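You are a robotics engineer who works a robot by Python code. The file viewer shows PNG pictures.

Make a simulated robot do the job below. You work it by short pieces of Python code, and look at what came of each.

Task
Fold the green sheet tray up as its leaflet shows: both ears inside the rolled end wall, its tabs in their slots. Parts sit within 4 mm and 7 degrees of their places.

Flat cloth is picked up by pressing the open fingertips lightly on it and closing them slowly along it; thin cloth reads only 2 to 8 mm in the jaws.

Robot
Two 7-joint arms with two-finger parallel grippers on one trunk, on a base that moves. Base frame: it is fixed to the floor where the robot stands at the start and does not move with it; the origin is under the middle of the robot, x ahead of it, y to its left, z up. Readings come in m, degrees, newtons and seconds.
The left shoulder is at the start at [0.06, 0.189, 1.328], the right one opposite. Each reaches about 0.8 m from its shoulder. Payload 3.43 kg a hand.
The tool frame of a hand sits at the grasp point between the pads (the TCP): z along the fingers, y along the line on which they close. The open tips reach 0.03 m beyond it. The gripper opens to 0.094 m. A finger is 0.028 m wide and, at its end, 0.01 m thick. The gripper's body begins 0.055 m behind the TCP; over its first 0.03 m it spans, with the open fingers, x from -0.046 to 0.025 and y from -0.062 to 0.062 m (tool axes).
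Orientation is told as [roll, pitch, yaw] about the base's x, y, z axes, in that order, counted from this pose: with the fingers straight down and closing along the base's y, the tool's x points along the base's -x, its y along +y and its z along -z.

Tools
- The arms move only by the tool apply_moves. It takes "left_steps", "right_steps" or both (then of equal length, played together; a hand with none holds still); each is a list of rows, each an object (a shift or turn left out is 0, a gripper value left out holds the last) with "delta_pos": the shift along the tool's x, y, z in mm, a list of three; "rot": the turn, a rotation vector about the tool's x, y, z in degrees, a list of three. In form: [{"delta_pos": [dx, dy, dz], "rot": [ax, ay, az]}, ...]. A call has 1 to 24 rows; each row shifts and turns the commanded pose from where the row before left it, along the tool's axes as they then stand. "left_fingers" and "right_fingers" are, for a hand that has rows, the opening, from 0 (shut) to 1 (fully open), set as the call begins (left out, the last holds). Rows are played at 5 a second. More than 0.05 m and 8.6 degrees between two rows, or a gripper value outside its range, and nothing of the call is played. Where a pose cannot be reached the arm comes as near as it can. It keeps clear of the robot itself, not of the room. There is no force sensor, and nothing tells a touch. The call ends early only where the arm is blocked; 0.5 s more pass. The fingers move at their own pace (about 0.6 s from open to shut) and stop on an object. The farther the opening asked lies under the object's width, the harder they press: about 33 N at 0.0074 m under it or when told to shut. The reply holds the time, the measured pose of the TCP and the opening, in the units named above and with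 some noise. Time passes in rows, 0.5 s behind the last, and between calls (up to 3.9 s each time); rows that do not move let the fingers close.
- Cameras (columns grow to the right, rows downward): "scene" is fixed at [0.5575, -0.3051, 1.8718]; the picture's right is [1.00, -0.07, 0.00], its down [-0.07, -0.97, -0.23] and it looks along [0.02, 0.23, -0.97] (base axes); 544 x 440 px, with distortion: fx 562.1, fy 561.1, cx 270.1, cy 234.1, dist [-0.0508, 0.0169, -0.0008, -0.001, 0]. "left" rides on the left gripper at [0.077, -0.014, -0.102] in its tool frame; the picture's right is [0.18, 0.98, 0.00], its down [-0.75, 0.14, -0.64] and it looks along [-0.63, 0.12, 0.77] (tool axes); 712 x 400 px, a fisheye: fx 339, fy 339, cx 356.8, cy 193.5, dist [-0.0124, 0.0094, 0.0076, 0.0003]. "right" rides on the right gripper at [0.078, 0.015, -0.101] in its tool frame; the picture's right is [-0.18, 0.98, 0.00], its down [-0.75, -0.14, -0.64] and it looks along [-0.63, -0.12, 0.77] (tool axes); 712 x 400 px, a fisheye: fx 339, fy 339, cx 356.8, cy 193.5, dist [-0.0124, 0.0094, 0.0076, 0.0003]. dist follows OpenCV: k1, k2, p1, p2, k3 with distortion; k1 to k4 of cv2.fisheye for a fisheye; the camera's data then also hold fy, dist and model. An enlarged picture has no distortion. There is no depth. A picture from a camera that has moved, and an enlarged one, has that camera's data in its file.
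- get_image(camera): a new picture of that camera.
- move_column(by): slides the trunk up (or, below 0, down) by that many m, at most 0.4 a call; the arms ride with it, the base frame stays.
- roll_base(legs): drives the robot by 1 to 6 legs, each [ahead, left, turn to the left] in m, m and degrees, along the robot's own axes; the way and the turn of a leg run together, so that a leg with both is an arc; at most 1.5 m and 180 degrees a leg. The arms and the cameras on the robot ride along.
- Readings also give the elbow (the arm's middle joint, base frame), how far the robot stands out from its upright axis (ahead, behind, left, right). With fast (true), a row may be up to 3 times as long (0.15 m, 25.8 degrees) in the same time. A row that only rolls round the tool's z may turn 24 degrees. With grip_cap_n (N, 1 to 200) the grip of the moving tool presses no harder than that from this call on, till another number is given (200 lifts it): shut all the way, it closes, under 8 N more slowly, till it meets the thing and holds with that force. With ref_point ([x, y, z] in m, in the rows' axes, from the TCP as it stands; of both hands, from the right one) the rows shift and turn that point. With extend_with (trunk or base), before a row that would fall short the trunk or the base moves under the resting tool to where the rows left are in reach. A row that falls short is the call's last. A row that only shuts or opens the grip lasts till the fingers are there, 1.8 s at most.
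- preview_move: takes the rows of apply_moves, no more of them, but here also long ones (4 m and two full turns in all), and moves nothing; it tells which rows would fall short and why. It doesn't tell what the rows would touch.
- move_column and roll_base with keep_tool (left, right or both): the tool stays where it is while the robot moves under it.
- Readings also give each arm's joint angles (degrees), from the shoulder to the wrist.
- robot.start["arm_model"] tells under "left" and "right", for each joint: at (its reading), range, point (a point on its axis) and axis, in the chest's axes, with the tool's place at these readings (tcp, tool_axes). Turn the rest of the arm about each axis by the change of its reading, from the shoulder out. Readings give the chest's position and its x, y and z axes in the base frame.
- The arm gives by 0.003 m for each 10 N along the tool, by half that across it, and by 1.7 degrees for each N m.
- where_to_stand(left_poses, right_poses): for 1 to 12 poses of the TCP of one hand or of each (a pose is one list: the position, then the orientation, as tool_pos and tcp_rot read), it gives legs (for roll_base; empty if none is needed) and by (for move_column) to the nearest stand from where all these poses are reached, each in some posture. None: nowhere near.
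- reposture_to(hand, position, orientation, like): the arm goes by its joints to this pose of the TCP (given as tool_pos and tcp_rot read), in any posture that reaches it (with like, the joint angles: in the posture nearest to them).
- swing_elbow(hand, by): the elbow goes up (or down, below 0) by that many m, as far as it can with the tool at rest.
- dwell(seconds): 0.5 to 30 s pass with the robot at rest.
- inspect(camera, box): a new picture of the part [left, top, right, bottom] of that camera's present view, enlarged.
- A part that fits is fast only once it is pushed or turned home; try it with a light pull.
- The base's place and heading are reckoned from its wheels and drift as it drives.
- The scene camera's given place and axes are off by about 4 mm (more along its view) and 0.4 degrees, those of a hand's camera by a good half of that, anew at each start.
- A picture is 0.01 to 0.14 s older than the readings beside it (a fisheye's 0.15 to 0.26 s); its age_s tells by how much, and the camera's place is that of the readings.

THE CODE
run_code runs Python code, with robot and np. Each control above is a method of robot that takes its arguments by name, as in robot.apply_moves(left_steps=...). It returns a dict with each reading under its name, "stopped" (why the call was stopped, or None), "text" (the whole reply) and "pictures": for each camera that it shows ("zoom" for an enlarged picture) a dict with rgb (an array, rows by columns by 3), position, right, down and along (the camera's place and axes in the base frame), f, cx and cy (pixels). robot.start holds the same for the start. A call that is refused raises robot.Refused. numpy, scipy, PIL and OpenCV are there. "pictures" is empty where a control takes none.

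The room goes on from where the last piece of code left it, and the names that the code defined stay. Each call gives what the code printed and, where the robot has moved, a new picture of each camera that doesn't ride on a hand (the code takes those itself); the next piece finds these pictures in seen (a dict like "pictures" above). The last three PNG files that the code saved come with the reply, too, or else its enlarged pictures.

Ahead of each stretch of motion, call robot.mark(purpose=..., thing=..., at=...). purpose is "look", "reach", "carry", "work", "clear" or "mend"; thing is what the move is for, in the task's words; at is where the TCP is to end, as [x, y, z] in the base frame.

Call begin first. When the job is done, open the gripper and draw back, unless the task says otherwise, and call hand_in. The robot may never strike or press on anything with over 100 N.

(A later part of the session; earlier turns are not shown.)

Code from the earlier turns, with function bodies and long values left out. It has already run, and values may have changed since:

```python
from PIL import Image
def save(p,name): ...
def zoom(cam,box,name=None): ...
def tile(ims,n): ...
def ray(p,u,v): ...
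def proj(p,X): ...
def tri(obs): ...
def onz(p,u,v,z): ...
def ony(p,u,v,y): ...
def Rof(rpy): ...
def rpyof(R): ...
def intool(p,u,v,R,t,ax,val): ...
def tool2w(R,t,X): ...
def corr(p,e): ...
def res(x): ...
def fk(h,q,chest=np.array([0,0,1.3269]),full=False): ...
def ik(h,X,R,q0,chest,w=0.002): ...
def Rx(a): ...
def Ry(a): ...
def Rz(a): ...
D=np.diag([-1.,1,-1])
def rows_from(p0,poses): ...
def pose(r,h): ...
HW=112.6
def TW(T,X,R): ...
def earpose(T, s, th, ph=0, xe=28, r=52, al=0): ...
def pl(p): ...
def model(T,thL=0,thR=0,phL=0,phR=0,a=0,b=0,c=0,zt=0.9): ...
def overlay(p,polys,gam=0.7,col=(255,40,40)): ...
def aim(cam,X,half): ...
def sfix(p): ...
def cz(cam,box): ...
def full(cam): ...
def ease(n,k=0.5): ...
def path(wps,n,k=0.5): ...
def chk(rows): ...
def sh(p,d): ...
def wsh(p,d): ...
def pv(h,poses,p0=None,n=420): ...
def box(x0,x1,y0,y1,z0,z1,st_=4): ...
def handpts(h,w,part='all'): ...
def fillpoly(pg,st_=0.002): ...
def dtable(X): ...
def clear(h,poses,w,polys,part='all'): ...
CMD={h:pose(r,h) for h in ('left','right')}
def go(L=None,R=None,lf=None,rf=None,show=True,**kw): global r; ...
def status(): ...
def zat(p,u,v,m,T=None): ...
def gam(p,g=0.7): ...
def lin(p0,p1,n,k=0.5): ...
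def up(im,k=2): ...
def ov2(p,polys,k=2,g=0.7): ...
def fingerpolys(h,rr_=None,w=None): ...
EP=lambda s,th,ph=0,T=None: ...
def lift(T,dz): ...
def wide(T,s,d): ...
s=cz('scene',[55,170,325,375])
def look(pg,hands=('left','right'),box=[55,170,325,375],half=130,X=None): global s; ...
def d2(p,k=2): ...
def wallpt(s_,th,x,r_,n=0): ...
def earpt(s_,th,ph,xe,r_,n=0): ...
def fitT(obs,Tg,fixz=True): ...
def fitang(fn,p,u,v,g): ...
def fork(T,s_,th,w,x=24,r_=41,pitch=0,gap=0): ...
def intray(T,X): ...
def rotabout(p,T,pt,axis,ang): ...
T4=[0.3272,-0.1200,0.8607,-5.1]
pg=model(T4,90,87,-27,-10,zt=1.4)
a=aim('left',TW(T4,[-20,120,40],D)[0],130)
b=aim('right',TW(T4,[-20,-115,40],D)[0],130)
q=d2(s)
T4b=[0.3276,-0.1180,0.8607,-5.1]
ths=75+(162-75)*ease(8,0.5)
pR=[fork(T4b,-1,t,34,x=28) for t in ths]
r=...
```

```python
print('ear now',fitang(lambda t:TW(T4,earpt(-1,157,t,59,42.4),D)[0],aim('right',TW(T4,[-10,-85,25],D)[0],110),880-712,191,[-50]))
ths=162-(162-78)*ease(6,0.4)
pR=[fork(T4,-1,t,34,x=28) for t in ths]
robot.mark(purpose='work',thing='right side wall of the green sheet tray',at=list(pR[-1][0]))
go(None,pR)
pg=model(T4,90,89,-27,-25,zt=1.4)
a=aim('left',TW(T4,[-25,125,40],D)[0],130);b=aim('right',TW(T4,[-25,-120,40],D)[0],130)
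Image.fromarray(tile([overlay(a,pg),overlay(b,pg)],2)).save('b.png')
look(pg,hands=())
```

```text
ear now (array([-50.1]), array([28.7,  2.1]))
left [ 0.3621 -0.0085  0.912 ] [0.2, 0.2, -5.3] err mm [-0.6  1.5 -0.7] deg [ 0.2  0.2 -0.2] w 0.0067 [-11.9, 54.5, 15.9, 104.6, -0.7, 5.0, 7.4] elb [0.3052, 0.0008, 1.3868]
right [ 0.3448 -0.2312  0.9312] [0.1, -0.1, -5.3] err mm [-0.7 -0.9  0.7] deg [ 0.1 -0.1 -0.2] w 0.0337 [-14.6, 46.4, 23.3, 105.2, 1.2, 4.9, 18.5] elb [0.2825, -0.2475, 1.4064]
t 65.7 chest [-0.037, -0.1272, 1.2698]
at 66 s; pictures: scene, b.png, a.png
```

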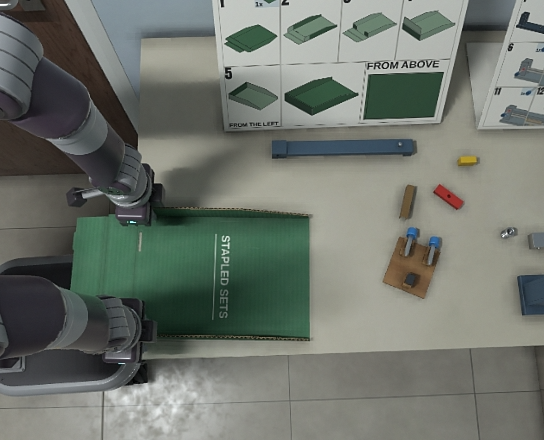

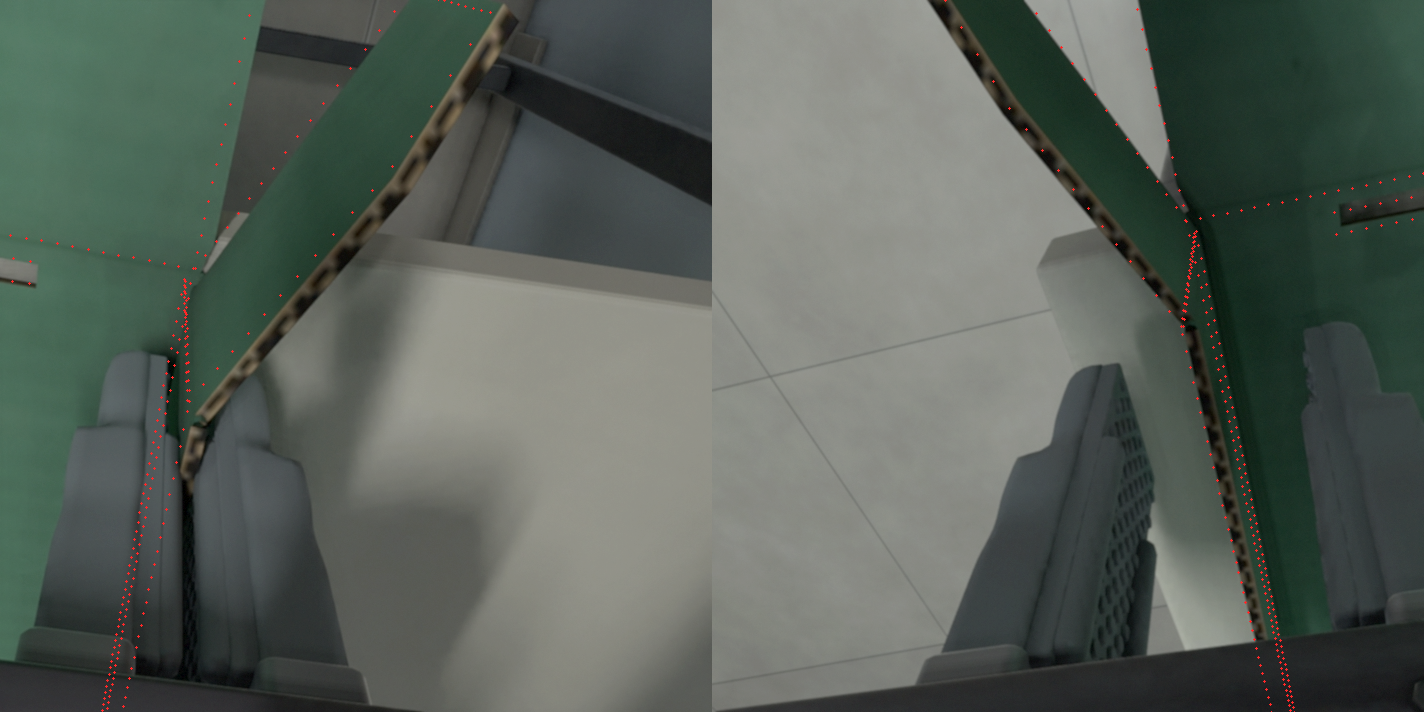

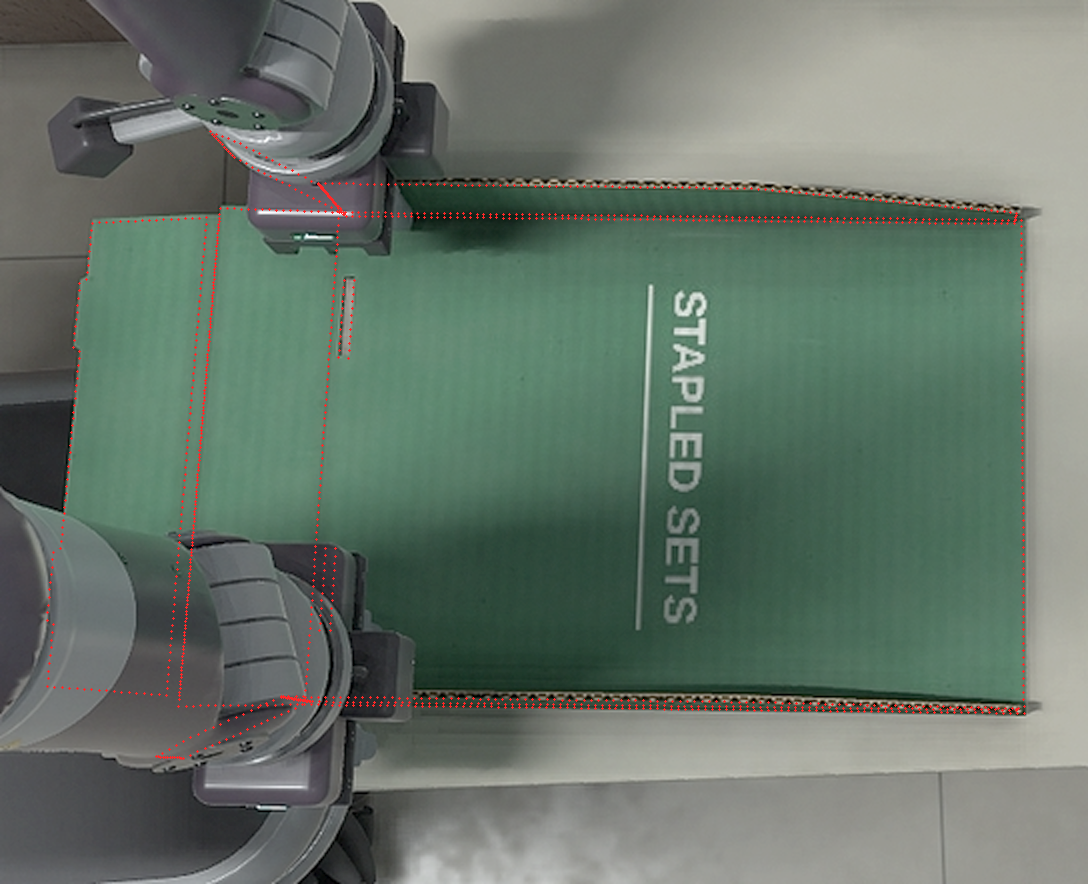

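```python
T5=[0.3268,-0.1198,0.8607,-5.1]
E2=lambda s_,ph,T=None,th=90: earpose(T or T5,s_,th,ph,xe=38,r=65,al=0)
g=E2(-1,-27)
mid=TW(T5,[0,-HW-3,68],Rz(14)@D)
pR=path([CMD['right'],mid,g],5,0.5)
print(chk(rows_from(CMD['right'],pR)));print(clear('right',pR,34,model(T5,90,91.5,-27,-27,zt=0)))
robot.mark(purpose='reach',thing='right ear of the green sheet tray',at=list(g[0]))
go(None,pR)
pg=model(T5,90,91.5,-27,-27,zt=0)
b=aim('right',TW(T5,earpt(-1,90,-27,22,45),D)[0],95)
Image.fromarray(overlay(b,pg)).save('b.png')
```

```text
(np.float64(15.8), np.float64(6.7))
[[14. 14. 13. 15. 16.]
 [40. 39. 38. 37. 39.]]
left [ 0.3619 -0.0084  0.9119] [0.2, 0.2, -5.3] err mm [-0.8  1.6 -0.8] deg [ 0.2  0.2 -0.2] w 0.0067 [-11.9, 53.4, 19.4, 102.0, -0.6, 5.3, 7.2] elb [0.3007, 0.0026, 1.3846]
right [ 0.2849 -0.2465  0.9261] [0.1, 0.0, 21.6] err mm [ 0.4 -0.1  0.4] deg [ 0.1  0.  -0.3] w 0.0337 [-14.5, 45.1, 26.6, 116.0, -0.8, -7.8, -6.5] elb [0.2861, -0.2455, 1.4042]
t 67.2 chest [-0.0385, -0.1265, 1.275]
at 67 s; pictures: scene, b.png
```

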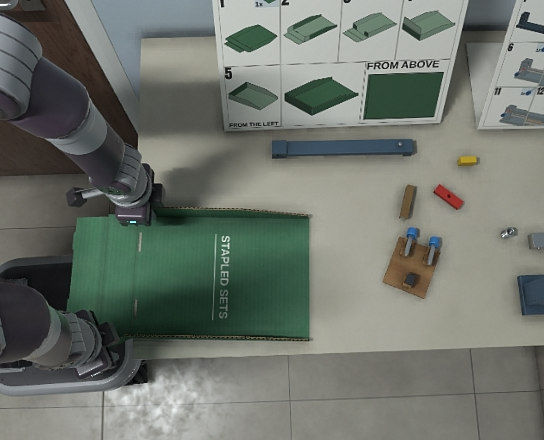

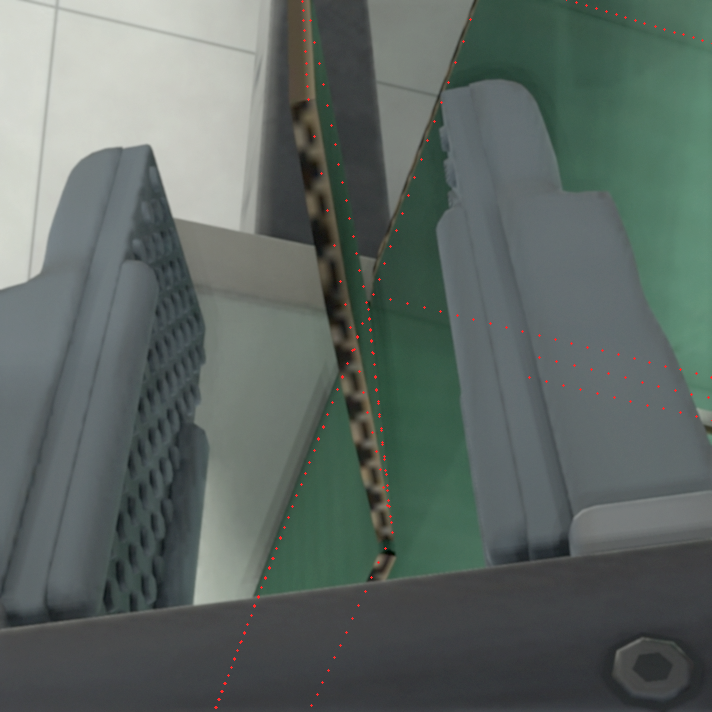

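```python
robot.mark(purpose='work',thing='right ear of the green sheet tray',at=list(E2(-1,130)[0]))
go(None,[g],rf=0.0,grip_cap_n=10)
phs=-27+157*ease(21,0.2)
pR=[E2(-1,p) for p in phs];print(chk(rows_from(CMD['right'],pR)))
go(None,pR)
pg=model(T5,90,90,-27,130,zt=0)
look(pg,X=TW(T5,earpt(-1,90,130,25,45),D)[0],half=100)
```

```text
left [ 0.362  -0.0084  0.9119] [0.1, 0.2, -5.3] err mm [-0.7  1.6 -0.8] deg [ 0.1  0.2 -0.2] w 0.0067 [-11.9, 53.4, 19.4, 102.0, -0.5, 5.4, 7.2] elb [0.3041, 0.002, 1.3857]
right [ 0.285  -0.2463  0.9262] [0.2, 0.0, 21.6] err mm [0.5 0.1 0.5] deg [ 0.2  0.1 -0.3] w 0.0024 [-14.5, 45.1, 26.6, 115.9, -1.0, -7.7, -6.2] elb [0.2861, -0.2455, 1.4042]
t 70.2 chest [-0.0386, -0.1265, 1.275]
(np.float64(5.4), np.float64(8.2))
left [ 0.3619 -0.0086  0.9119] [0.0, 0.2, -5.4] err mm [-0.8  1.4 -0.8] deg [ 0.   0.2 -0.3] w 0.0068 [-11.9, 53.8, 17.8, 103.3, 0.4, 5.3, 6.1] elb [0.3041, 0.002, 1.3857]
right [ 0.348  -0.2064  0.9268] [0.0, 0.2, -135.1] err mm [ 1.3 -1.   1.1] deg [ 0.1 -0.1  0. ] w 0.0024 [-18.6, 52.0, 15.7, 107.3, 1.0, 4.7, 152.7] elb [0.2918, -0.223, 1.4007]
t 75.0 chest [-0.0383, -0.1268, 1.2723]
at 75 s; pictures: scene, b.png, a.png
```

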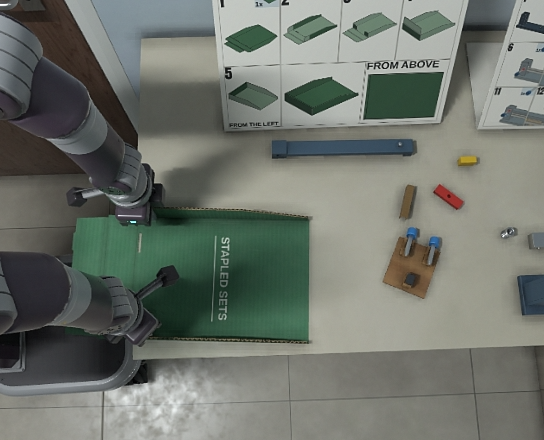

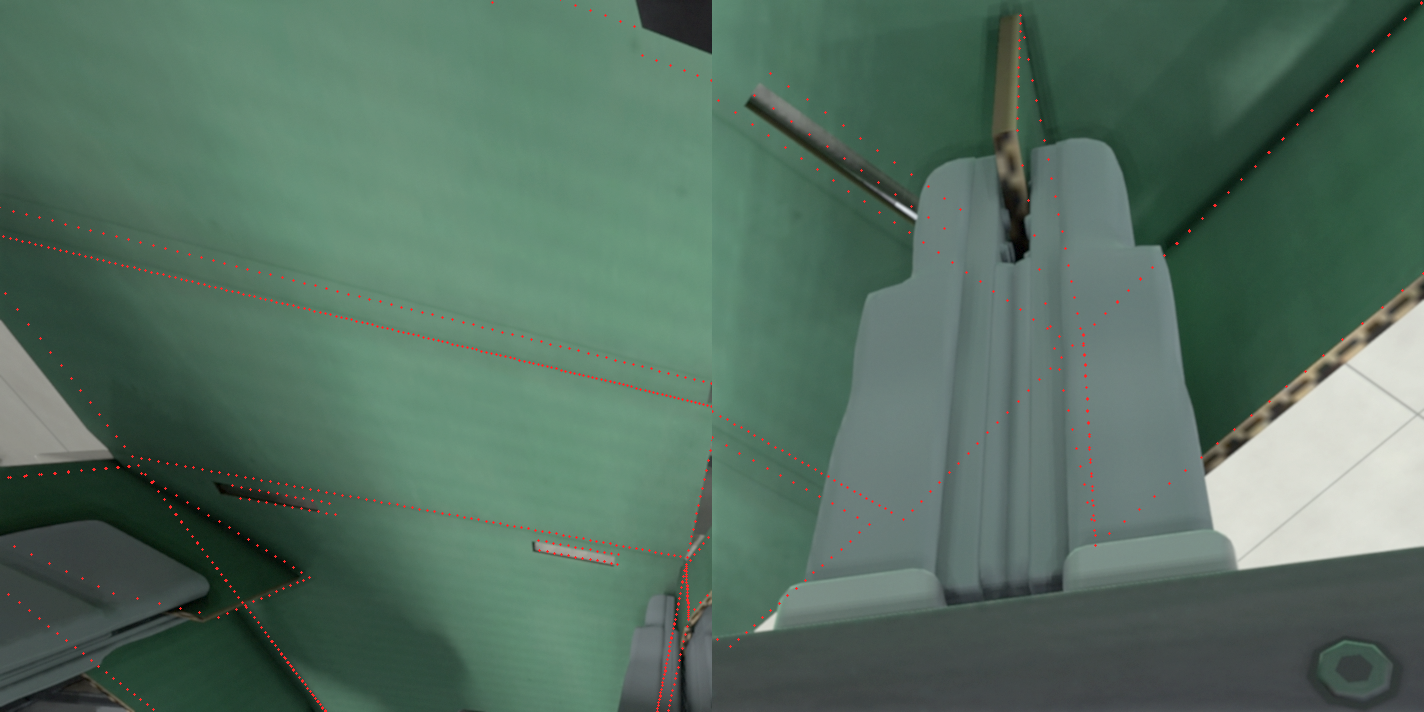

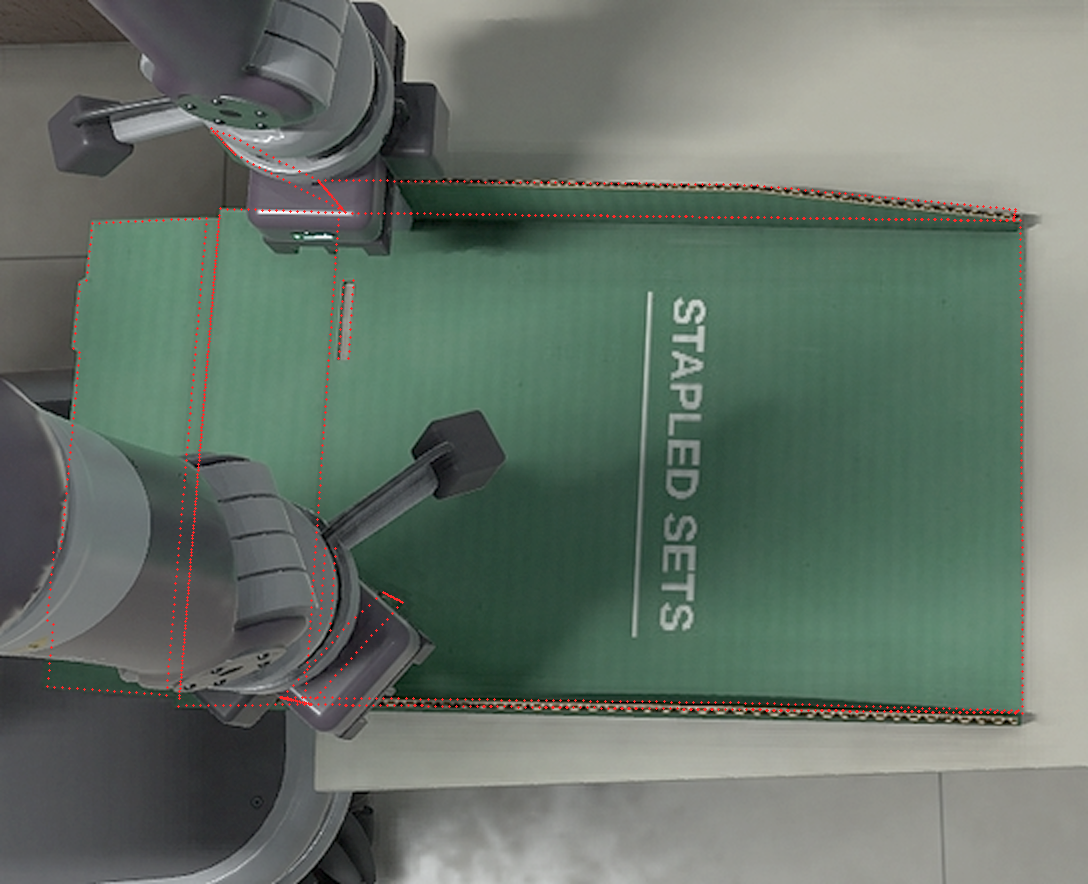

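```python
T5=[0.3262,-0.1205,0.8607,-5.5]
phs=130-45*ease(6,0.2)
pR=[E2(-1,p) for p in phs]
robot.mark(purpose='work',thing='right ear of the green sheet tray',at=list(pR[-1][0]))
go(None,pR,rf=0.24)
pg=model(T5,90,90,-27,85,zt=0)
look(pg,X=TW(T5,earpt(-1,90,85,30,40),D)[0],half=100)
```

```text
left [ 0.362  -0.0084  0.9119] [0.1, 0.1, -5.4] err mm [-0.7  1.6 -0.8] deg [ 0.1  0.1 -0.3] w 0.0068 [-11.9, 53.8, 17.8, 103.3, -0.1, 5.3, 6.7] elb [0.3041, 0.002, 1.3857]
right [ 0.3189 -0.195   0.927 ] [0.0, 0.0, -90.3] err mm [ 0.2 -0.1  1.3] deg [-0.  -0.   0.2] w 0.0224 [-22.0, 49.4, 19.2, 110.3, -2.0, 1.0, 114.2] elb [0.2826, -0.2069, 1.3988]
t 76.8 chest [-0.0386, -0.1269, 1.2723]
at 77 s; pictures: scene, b.png, a.png
```

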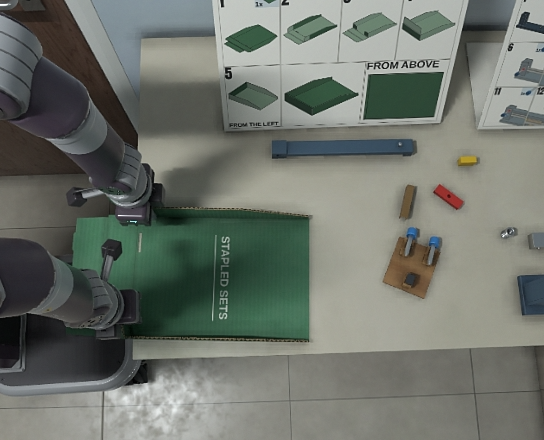

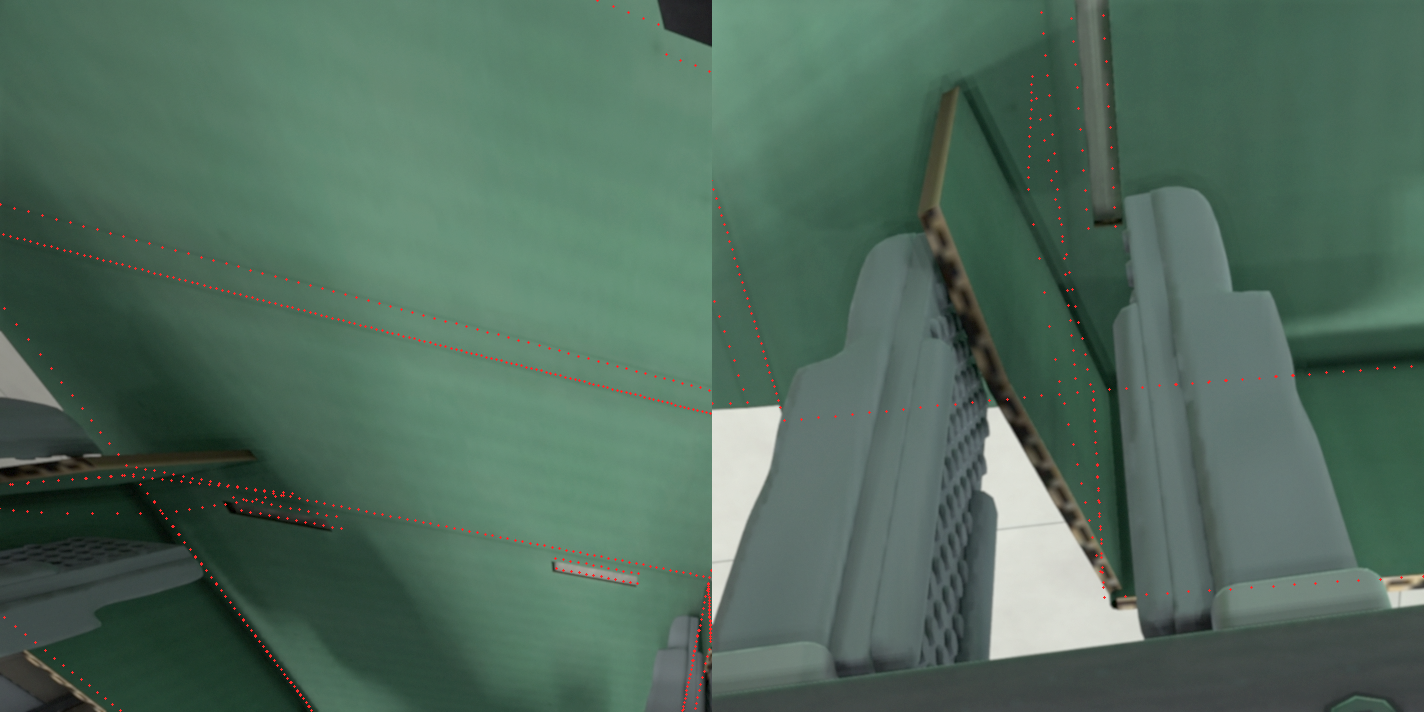

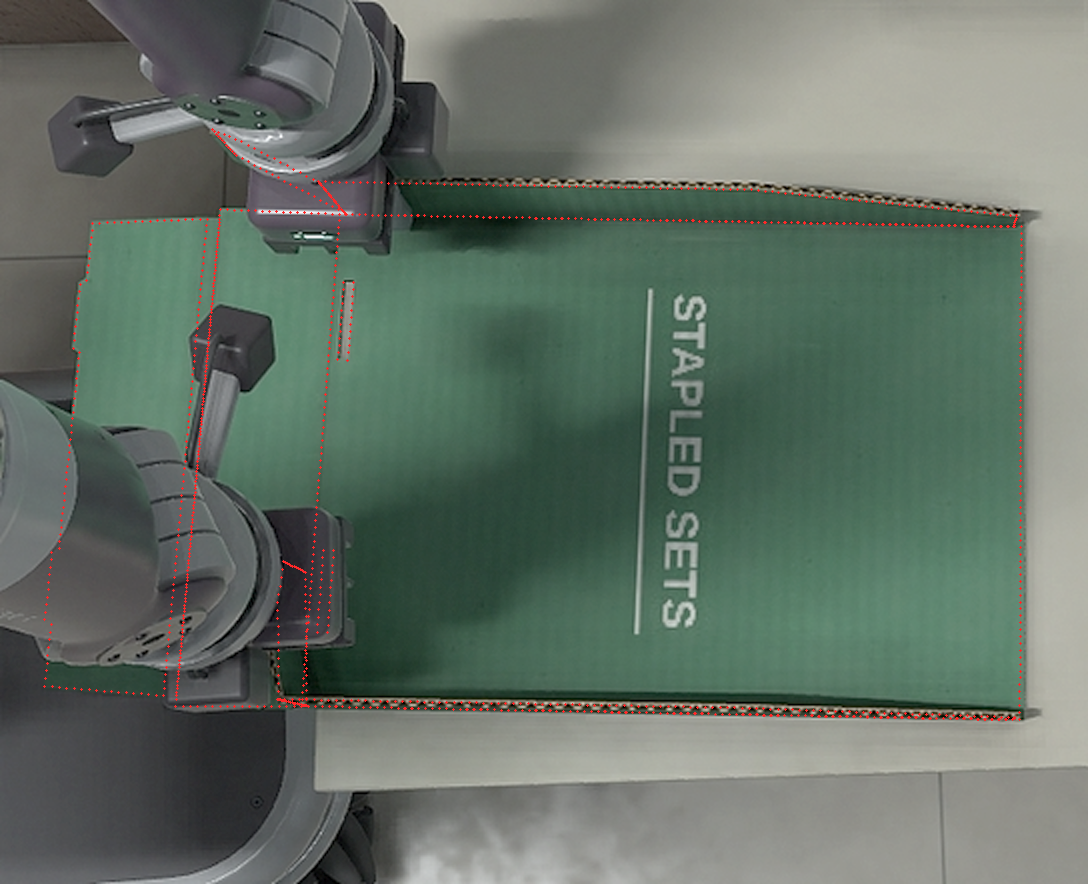

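```python
T5=[0.3264,-0.1202,0.8607,-5.3]
E3=lambda s_,ph,T=None,th=90: earpose(T or T5,s_,th,ph,xe=44,r=64.5,al=0)
robot.mark(purpose='work',thing='right ear of the green sheet tray',at=list(E3(-1,153)[0]))
print(pv('right',[E3(-1,p) for p in (80,100,120,140,153,140,88)]))
go(None,[E3(-1,80),E3(-1,80)],rf=0.0,grip_cap_n=10)
pR=[E3(-1,p) for p in 80+73*ease(10,0.3)]
ok=go(None,pR)
pg=model(T5,90,90,-27,153,zt=0)
look(pg,X=TW(T5,earpt(-1,90,153,35,45),D)[0],half=100)
```

```text
every row is in reach
left [ 0.362  -0.0083  0.9119] [0.1, 0.1, -5.4] err mm [-0.7  1.7 -0.8] deg [ 0.1  0.1 -0.3] w 0.0068 [-11.9, 53.8, 17.8, 103.3, -0.1, 5.3, 6.8] elb [0.3041, 0.002, 1.3857]
right [ 0.3154 -0.1883  0.9251] [-0.1, -0.1, -85.2] err mm [ 0.   0.4 -0.1] deg [-0.1  0.1  0.1] w 0.0104 [-23.3, 49.8, 18.9, 110.4, -2.7, 0.9, 111.1] elb [0.2784, -0.2049, 1.3997]
t 77.7 chest [-0.0385, -0.1268, 1.2723]
left [ 0.362  -0.0087  0.9119] [0.1, 0.1, -5.4] err mm [-0.7  1.3 -0.8] deg [ 0.1  0.1 -0.3] w 0.0068 [-11.9, 53.7, 17.8, 103.3, 0.1, 5.2, 6.3] elb [0.3041, 0.002, 1.3857]
right [ 0.3615 -0.2167  0.9248] [-0.3, -0.1, -158.4] err mm [ 1.6 -0.4 -0.4] deg [ 0.2  0.2 -0.1] w 0.0022 [-16.1, 53.5, 14.1, 105.6, 1.9, 6.8, 172.4] elb [0.2958, -0.2394, 1.3971]
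t 80.4 chest [-0.0382, -0.1272, 1.2722]
at 80 s; pictures: scene, b.png, a.png
```

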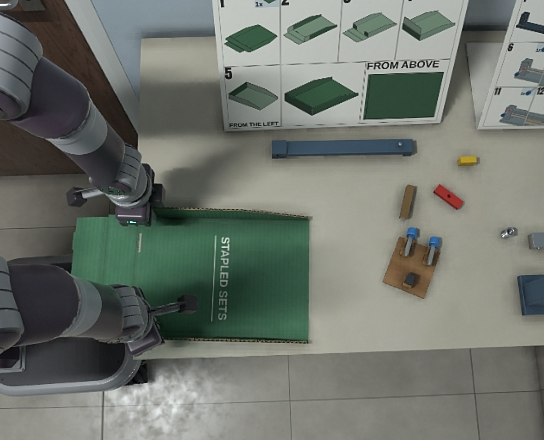

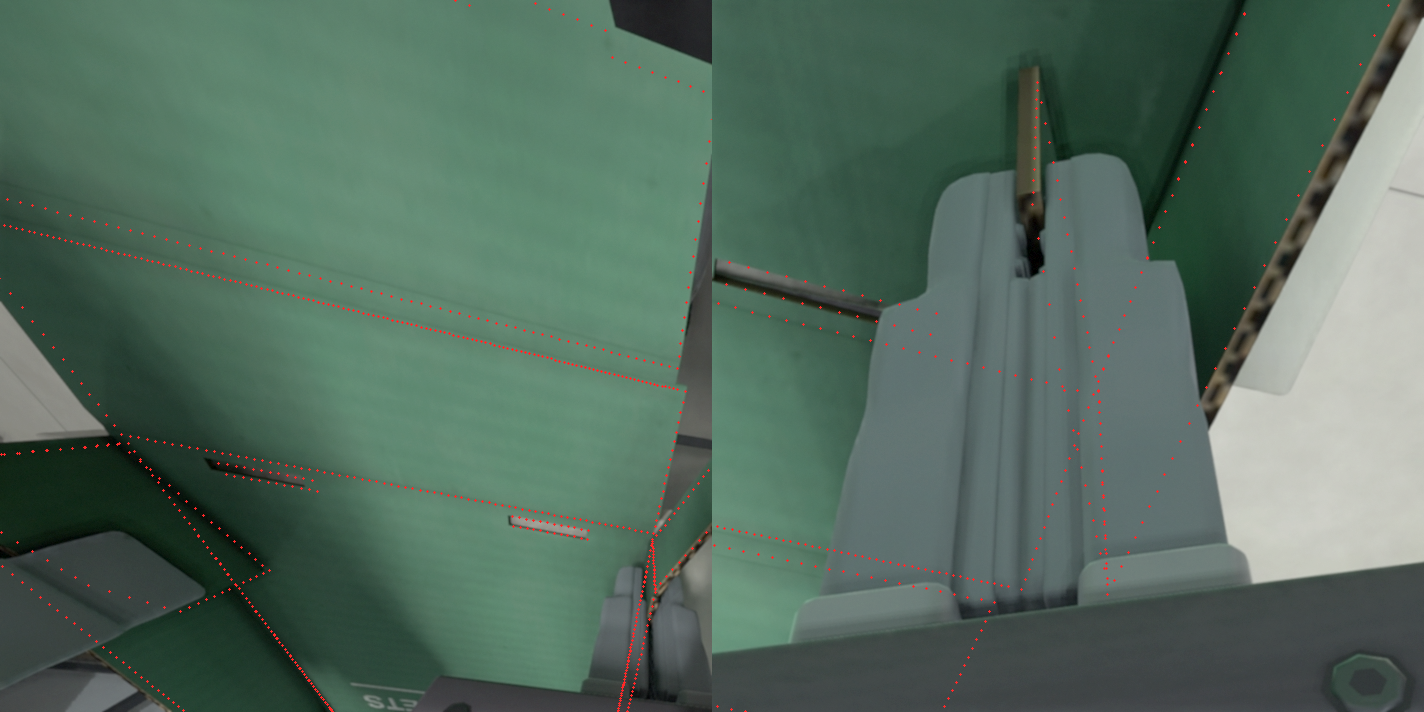

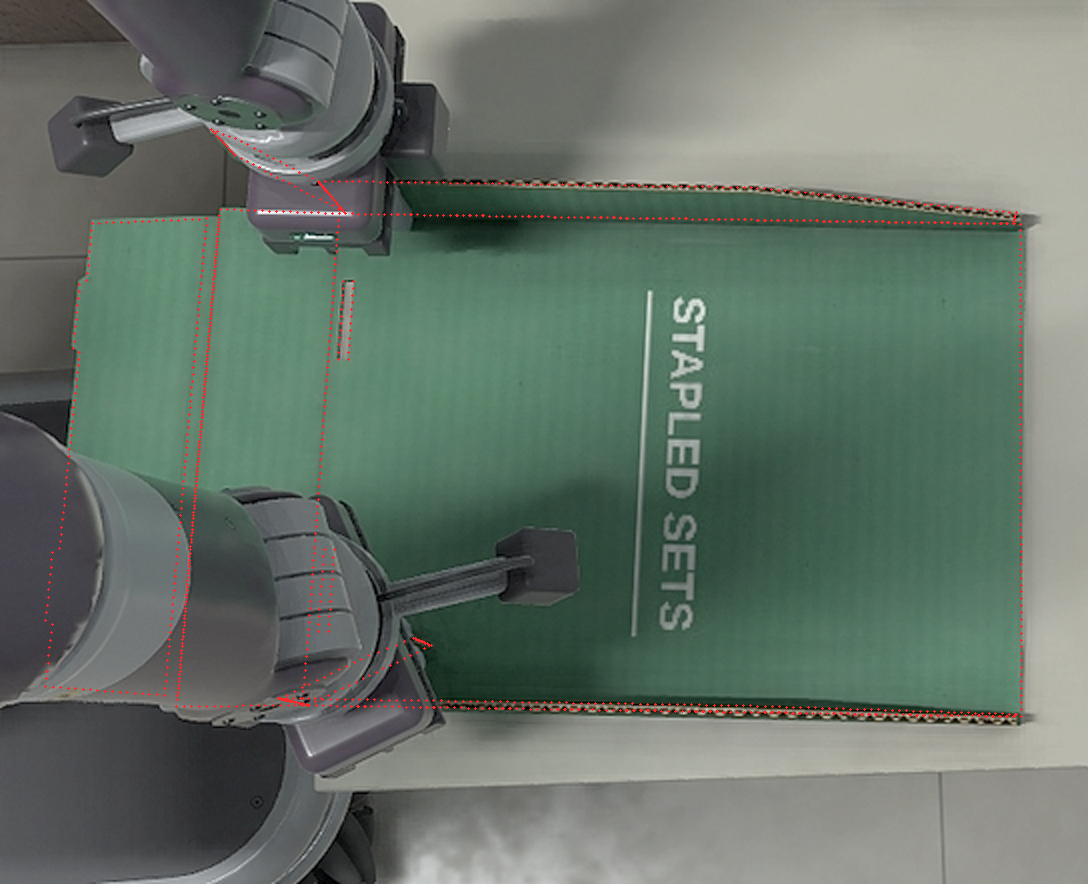

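```python
pR=[E3(-1,p) for p in (148,141,133,125)]
robot.mark(purpose='work',thing='right ear of the green sheet tray',at=list(E3(-1,85)[0]))
go(None,pR,show=False)
go(None,[E3(-1,p) for p in (117,109,101,93,87)],rf=0.28)
pg=model(T5,90,90,-27,87,zt=0)
look(pg,X=TW(T5,earpt(-1,90,87,30,40),D)[0],half=100)
```

```text
left [ 0.362  -0.0083  0.9119] [-0.1, 0.2, -5.3] err mm [-0.7  1.7 -0.8] deg [-0.1  0.2 -0.2] w 0.0067 [-11.9, 53.8, 17.8, 103.3, -0.2, 5.3, 6.7] elb [0.3041, 0.002, 1.3857]
right [ 0.3219 -0.1868  0.9264] [-0.1, 0.0, -92.1] err mm [1.1 1.8 1.2] deg [0.  0.1 0.2] w 0.0261 [-23.1, 50.1, 18.1, 109.8, -2.4, 1.9, 117.8] elb [0.2781, -0.2073, 1.4032]
t 83.2 chest [-0.0386, -0.1268, 1.2723]
at 83 s; pictures: scene, b.png, a.png
```

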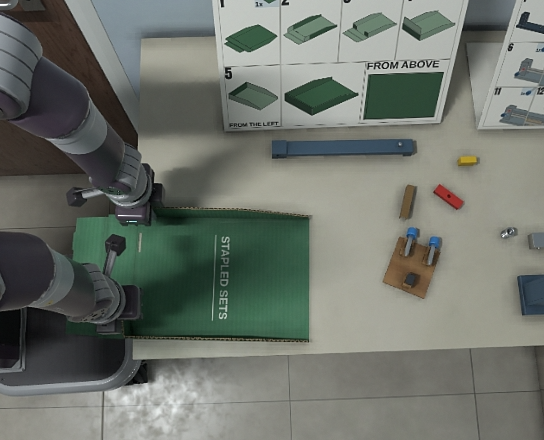

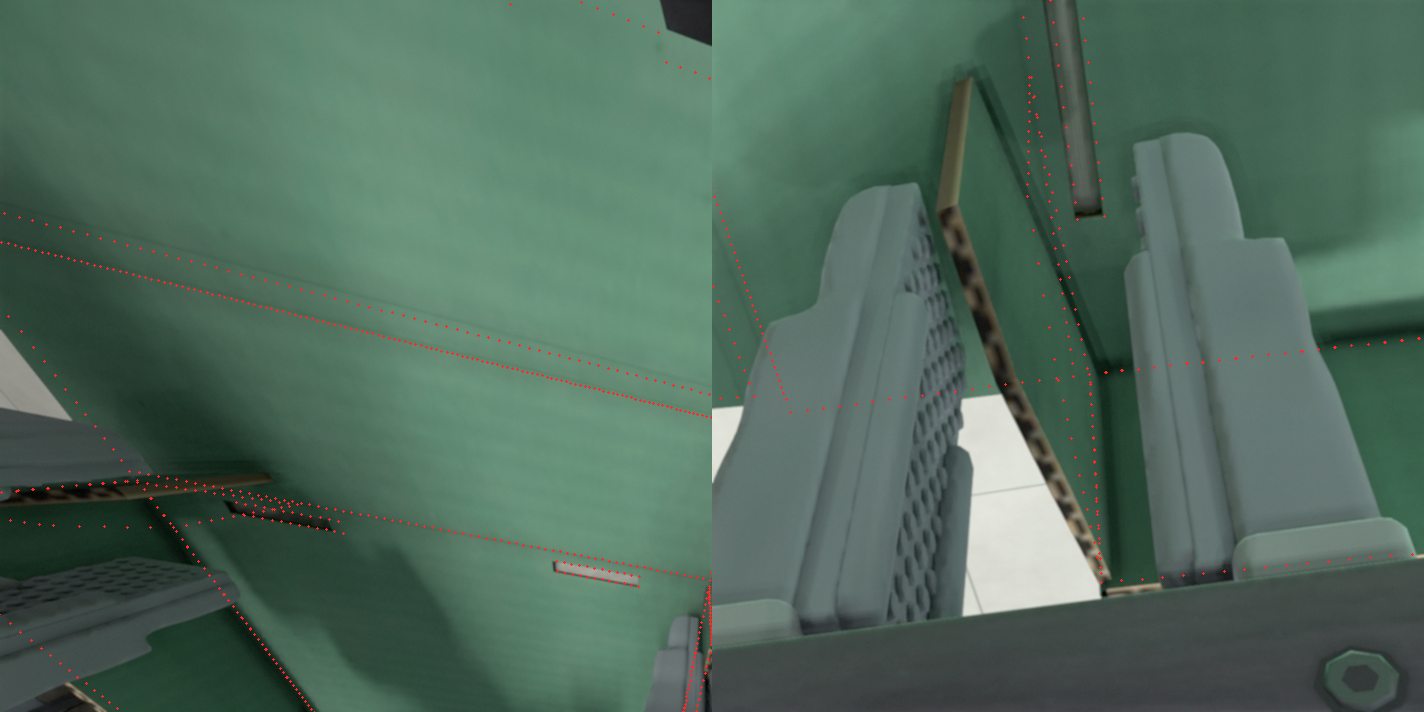

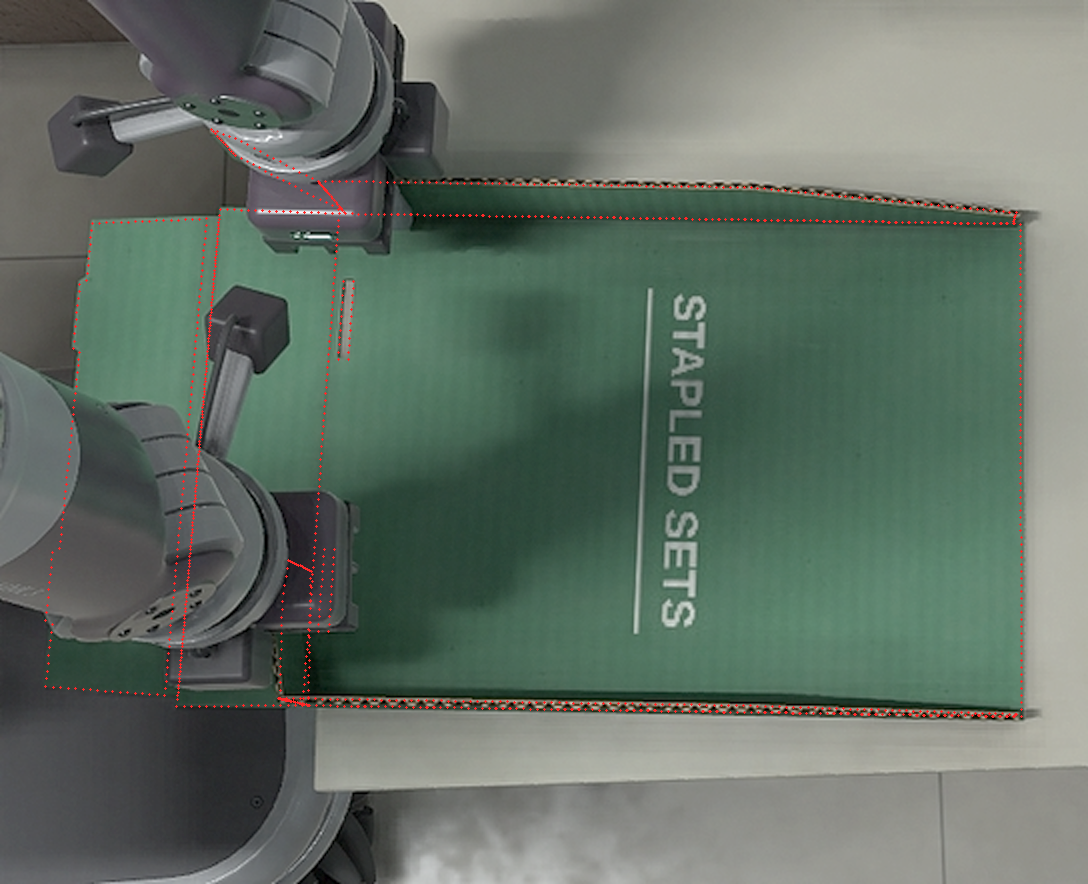

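```python
print('R ear',fitang(lambda t:TW(T5,earpt(-1,90,t,59,42.4),D)[0],aim('right',TW(T5,earpt(-1,90,87,30,40),D)[0],100),948-712,208,[80]))
aR=TW(T5,[42,-HW,53],D)
wR=[CMD['right'],TW(T5,[3,-72,95],Rz(-74)@D),TW(T5,[36,-HW+3,96],Rz(-12)@D),TW(T5,[42,-HW,75],D),aR]
pR=path(wR,15,0.3)
gL=E3(1,-27)
pL=path([CMD['left'],TW(T5,[0,HW+4,66],Rz(-14)@D),gL],8,0.6)
pL=[CMD['left']]*2+pL+[gL]*5
pg=model(T5,90,91,-27,78,zt=0)
print(chk(rows_from(CMD['right'],pR)),chk(rows_from(CMD['left'],pL)));print(clear('right',pR,32,pg));print(clear('left',pL,32,pg))
robot.mark(purpose='reach',thing='left ear and right side wall of the green sheet tray',at=list(gL[0]))
go(pL,pR,lf=0.34,rf=0.34)
a=aim('left',TW(T5,earpt(1,90,-27,25,45),D)[0],95);b=aim('right',TW(T5,[25,-HW+10,45],D)[0],110)
Image.fromarray(tile([overlay(a,pg),overlay(b,pg)],2)).save('b.png');look(pg,hands=())
```

```text
R ear (array([77.1]), array([2.7, 7.9]))
(np.float64(24.3), np.float64(7.2)) (np.float64(12.0), np.float64(4.4))
[[ 9. 13. 14. 13. 13. 12. 12. 12. 12. 12. 14. 16. 16. 15. 15.]
 [49. 63. 66. 66. 66. 66. 66. 67. 67. 67. 67. 67. 61. 48. 24.]]
[[15. 15. 15. 14. 13. 13. 13. 15. 15. 16. 16. 16. 16. 16. 16.]
 [23. 23. 26. 30. 35. 37. 37. 36. 36. 36. 36. 36. 36. 36. 36.]]
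left [0.3019 0.0149 0.9247] [0.3, 0.1, -32.3] err mm [-0.7 -0.3 -0.5] deg [ 0.3 -0.1 -0. ] w 0.0316 [-9.8, 47.9, 22.1, 116.0, 2.4, -6.1, -24.9] elb [0.294, 0.0152, 1.4033]
right [ 0.3568 -0.2362  0.9154] [0.2, 0.2, -5.3] err mm [-1.  -0.   1.7] deg [ 0.2  0.2 -0. ] w 0.0322 [-13.0, 52.0, 20.2, 102.8, 2.8, 5.0, 15.6] elb [0.2986, -0.2511, 1.3899]
t 86.8 chest [-0.0387, -0.1267, 1.2745]
at 87 s; pictures: scene, b.png, a.png
```

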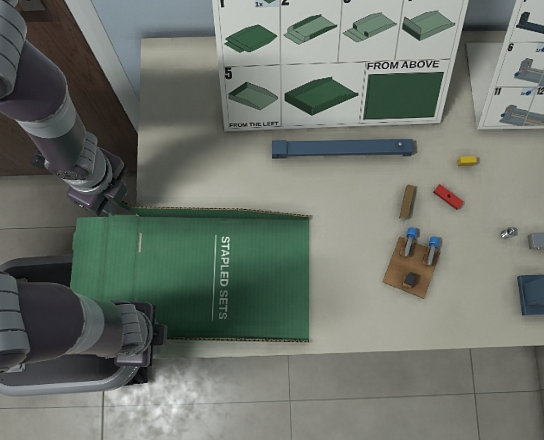

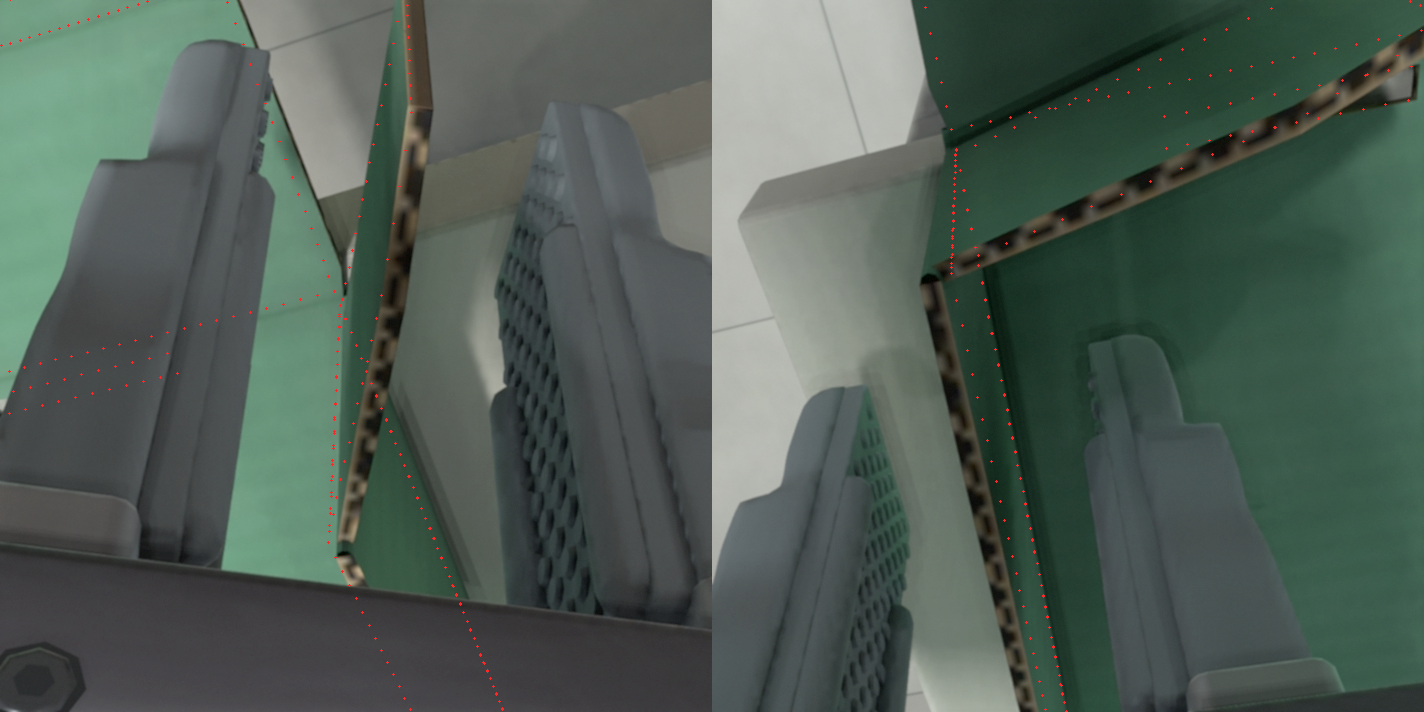

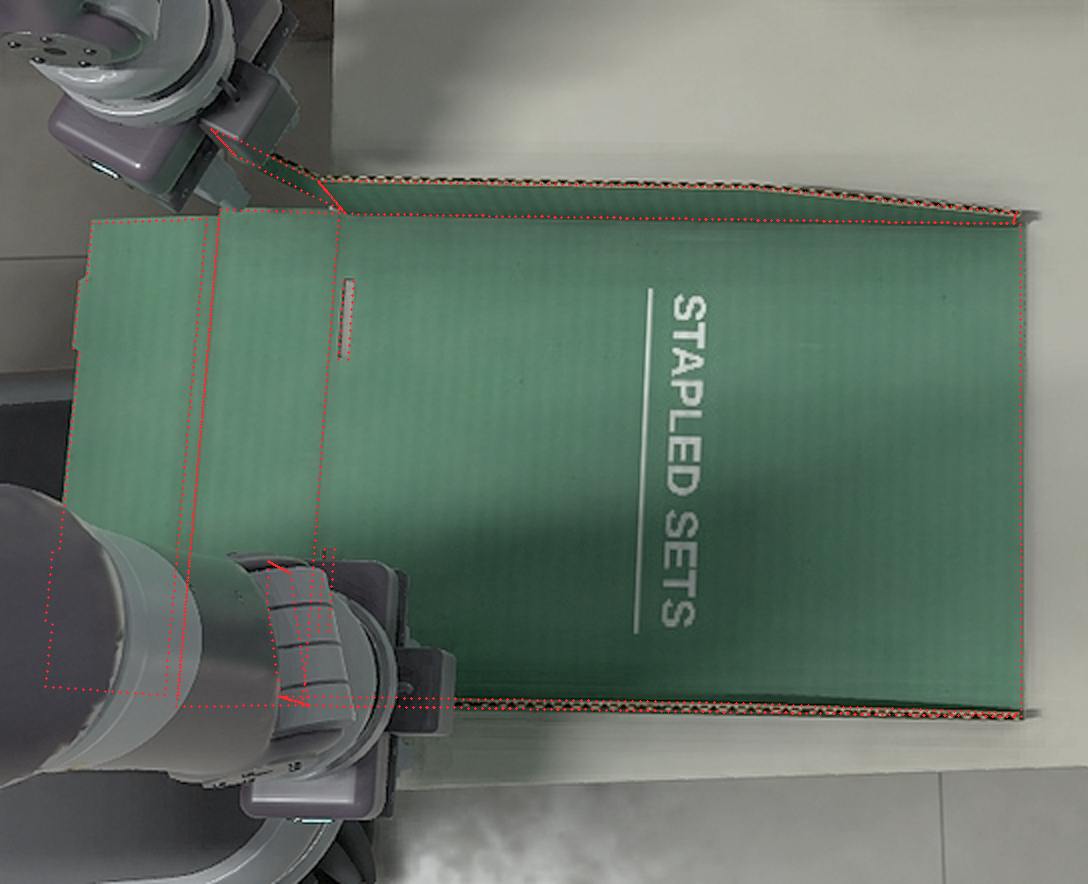

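```python
TLe=[T5[0]+0.0005,T5[1]+0.001,T5[2],T5[3]]
aR2=wsh(aR,[0,-1.2,0])
robot.mark(purpose='work',thing='left ear of the green sheet tray',at=list(E3(1,154,TLe)[0]))
go([E3(1,-27,TLe)],[aR2],0.0,0.0,grip_cap_n=12)
pL=[E3(1,p,TLe) for p in -27+181*ease(24,0.15)];print(chk(rows_from(CMD['left'],pL)))
go(pL,None)
pg=model(T5,90,90,154,77,zt=0)
look(pg,X=TW(T5,earpt(1,90,153,35,45),D)[0],half=100)
```

```text
left [0.3026 0.0163 0.9232] [0.2, 0.3, -32.3] err mm [-0.5  0.1 -2. ] deg [ 0.3  0.1 -0. ] w 0.0134 [-9.4, 47.9, 22.0, 115.9, 1.9, -5.6, -24.8] elb [0.2937, 0.0168, 1.4042]
right [ 0.3573 -0.238   0.9148] [0.2, 0.1, -5.3] err mm [-0.5 -0.6  1.1] deg [ 0.2  0.1 -0. ] w 0.0147 [-12.9, 52.1, 20.1, 102.7, 2.1, 4.9, 16.1] elb [0.2997, -0.2528, 1.3875]
t 88.1 chest [-0.0388, -0.1266, 1.2744]
(np.float64(6.2), np.float64(8.1))
left [ 0.378  -0.0303  0.9245] [0.1, -0.1, 148.7] err mm [ 0.1 -0.1 -0.7] deg [-0.   0.1  0. ] w 0.0022 [-14.5, 54.1, 13.5, 102.8, 0.3, 9.6, 162.9] elb [0.2986, -0.0083, 1.3923]
right [ 0.3572 -0.238   0.9158] [0.2, 0.3, -5.1] err mm [-0.6 -0.6  2.1] deg [0.2 0.3 0.2] w 0.0066 [-12.8, 52.4, 17.9, 104.6, 3.4, 5.1, 14.5] elb [0.2997, -0.2528, 1.3875]
t 93.6 chest [-0.038, -0.1271, 1.2693]
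at 94 s; pictures: scene, b.png, a.png
```

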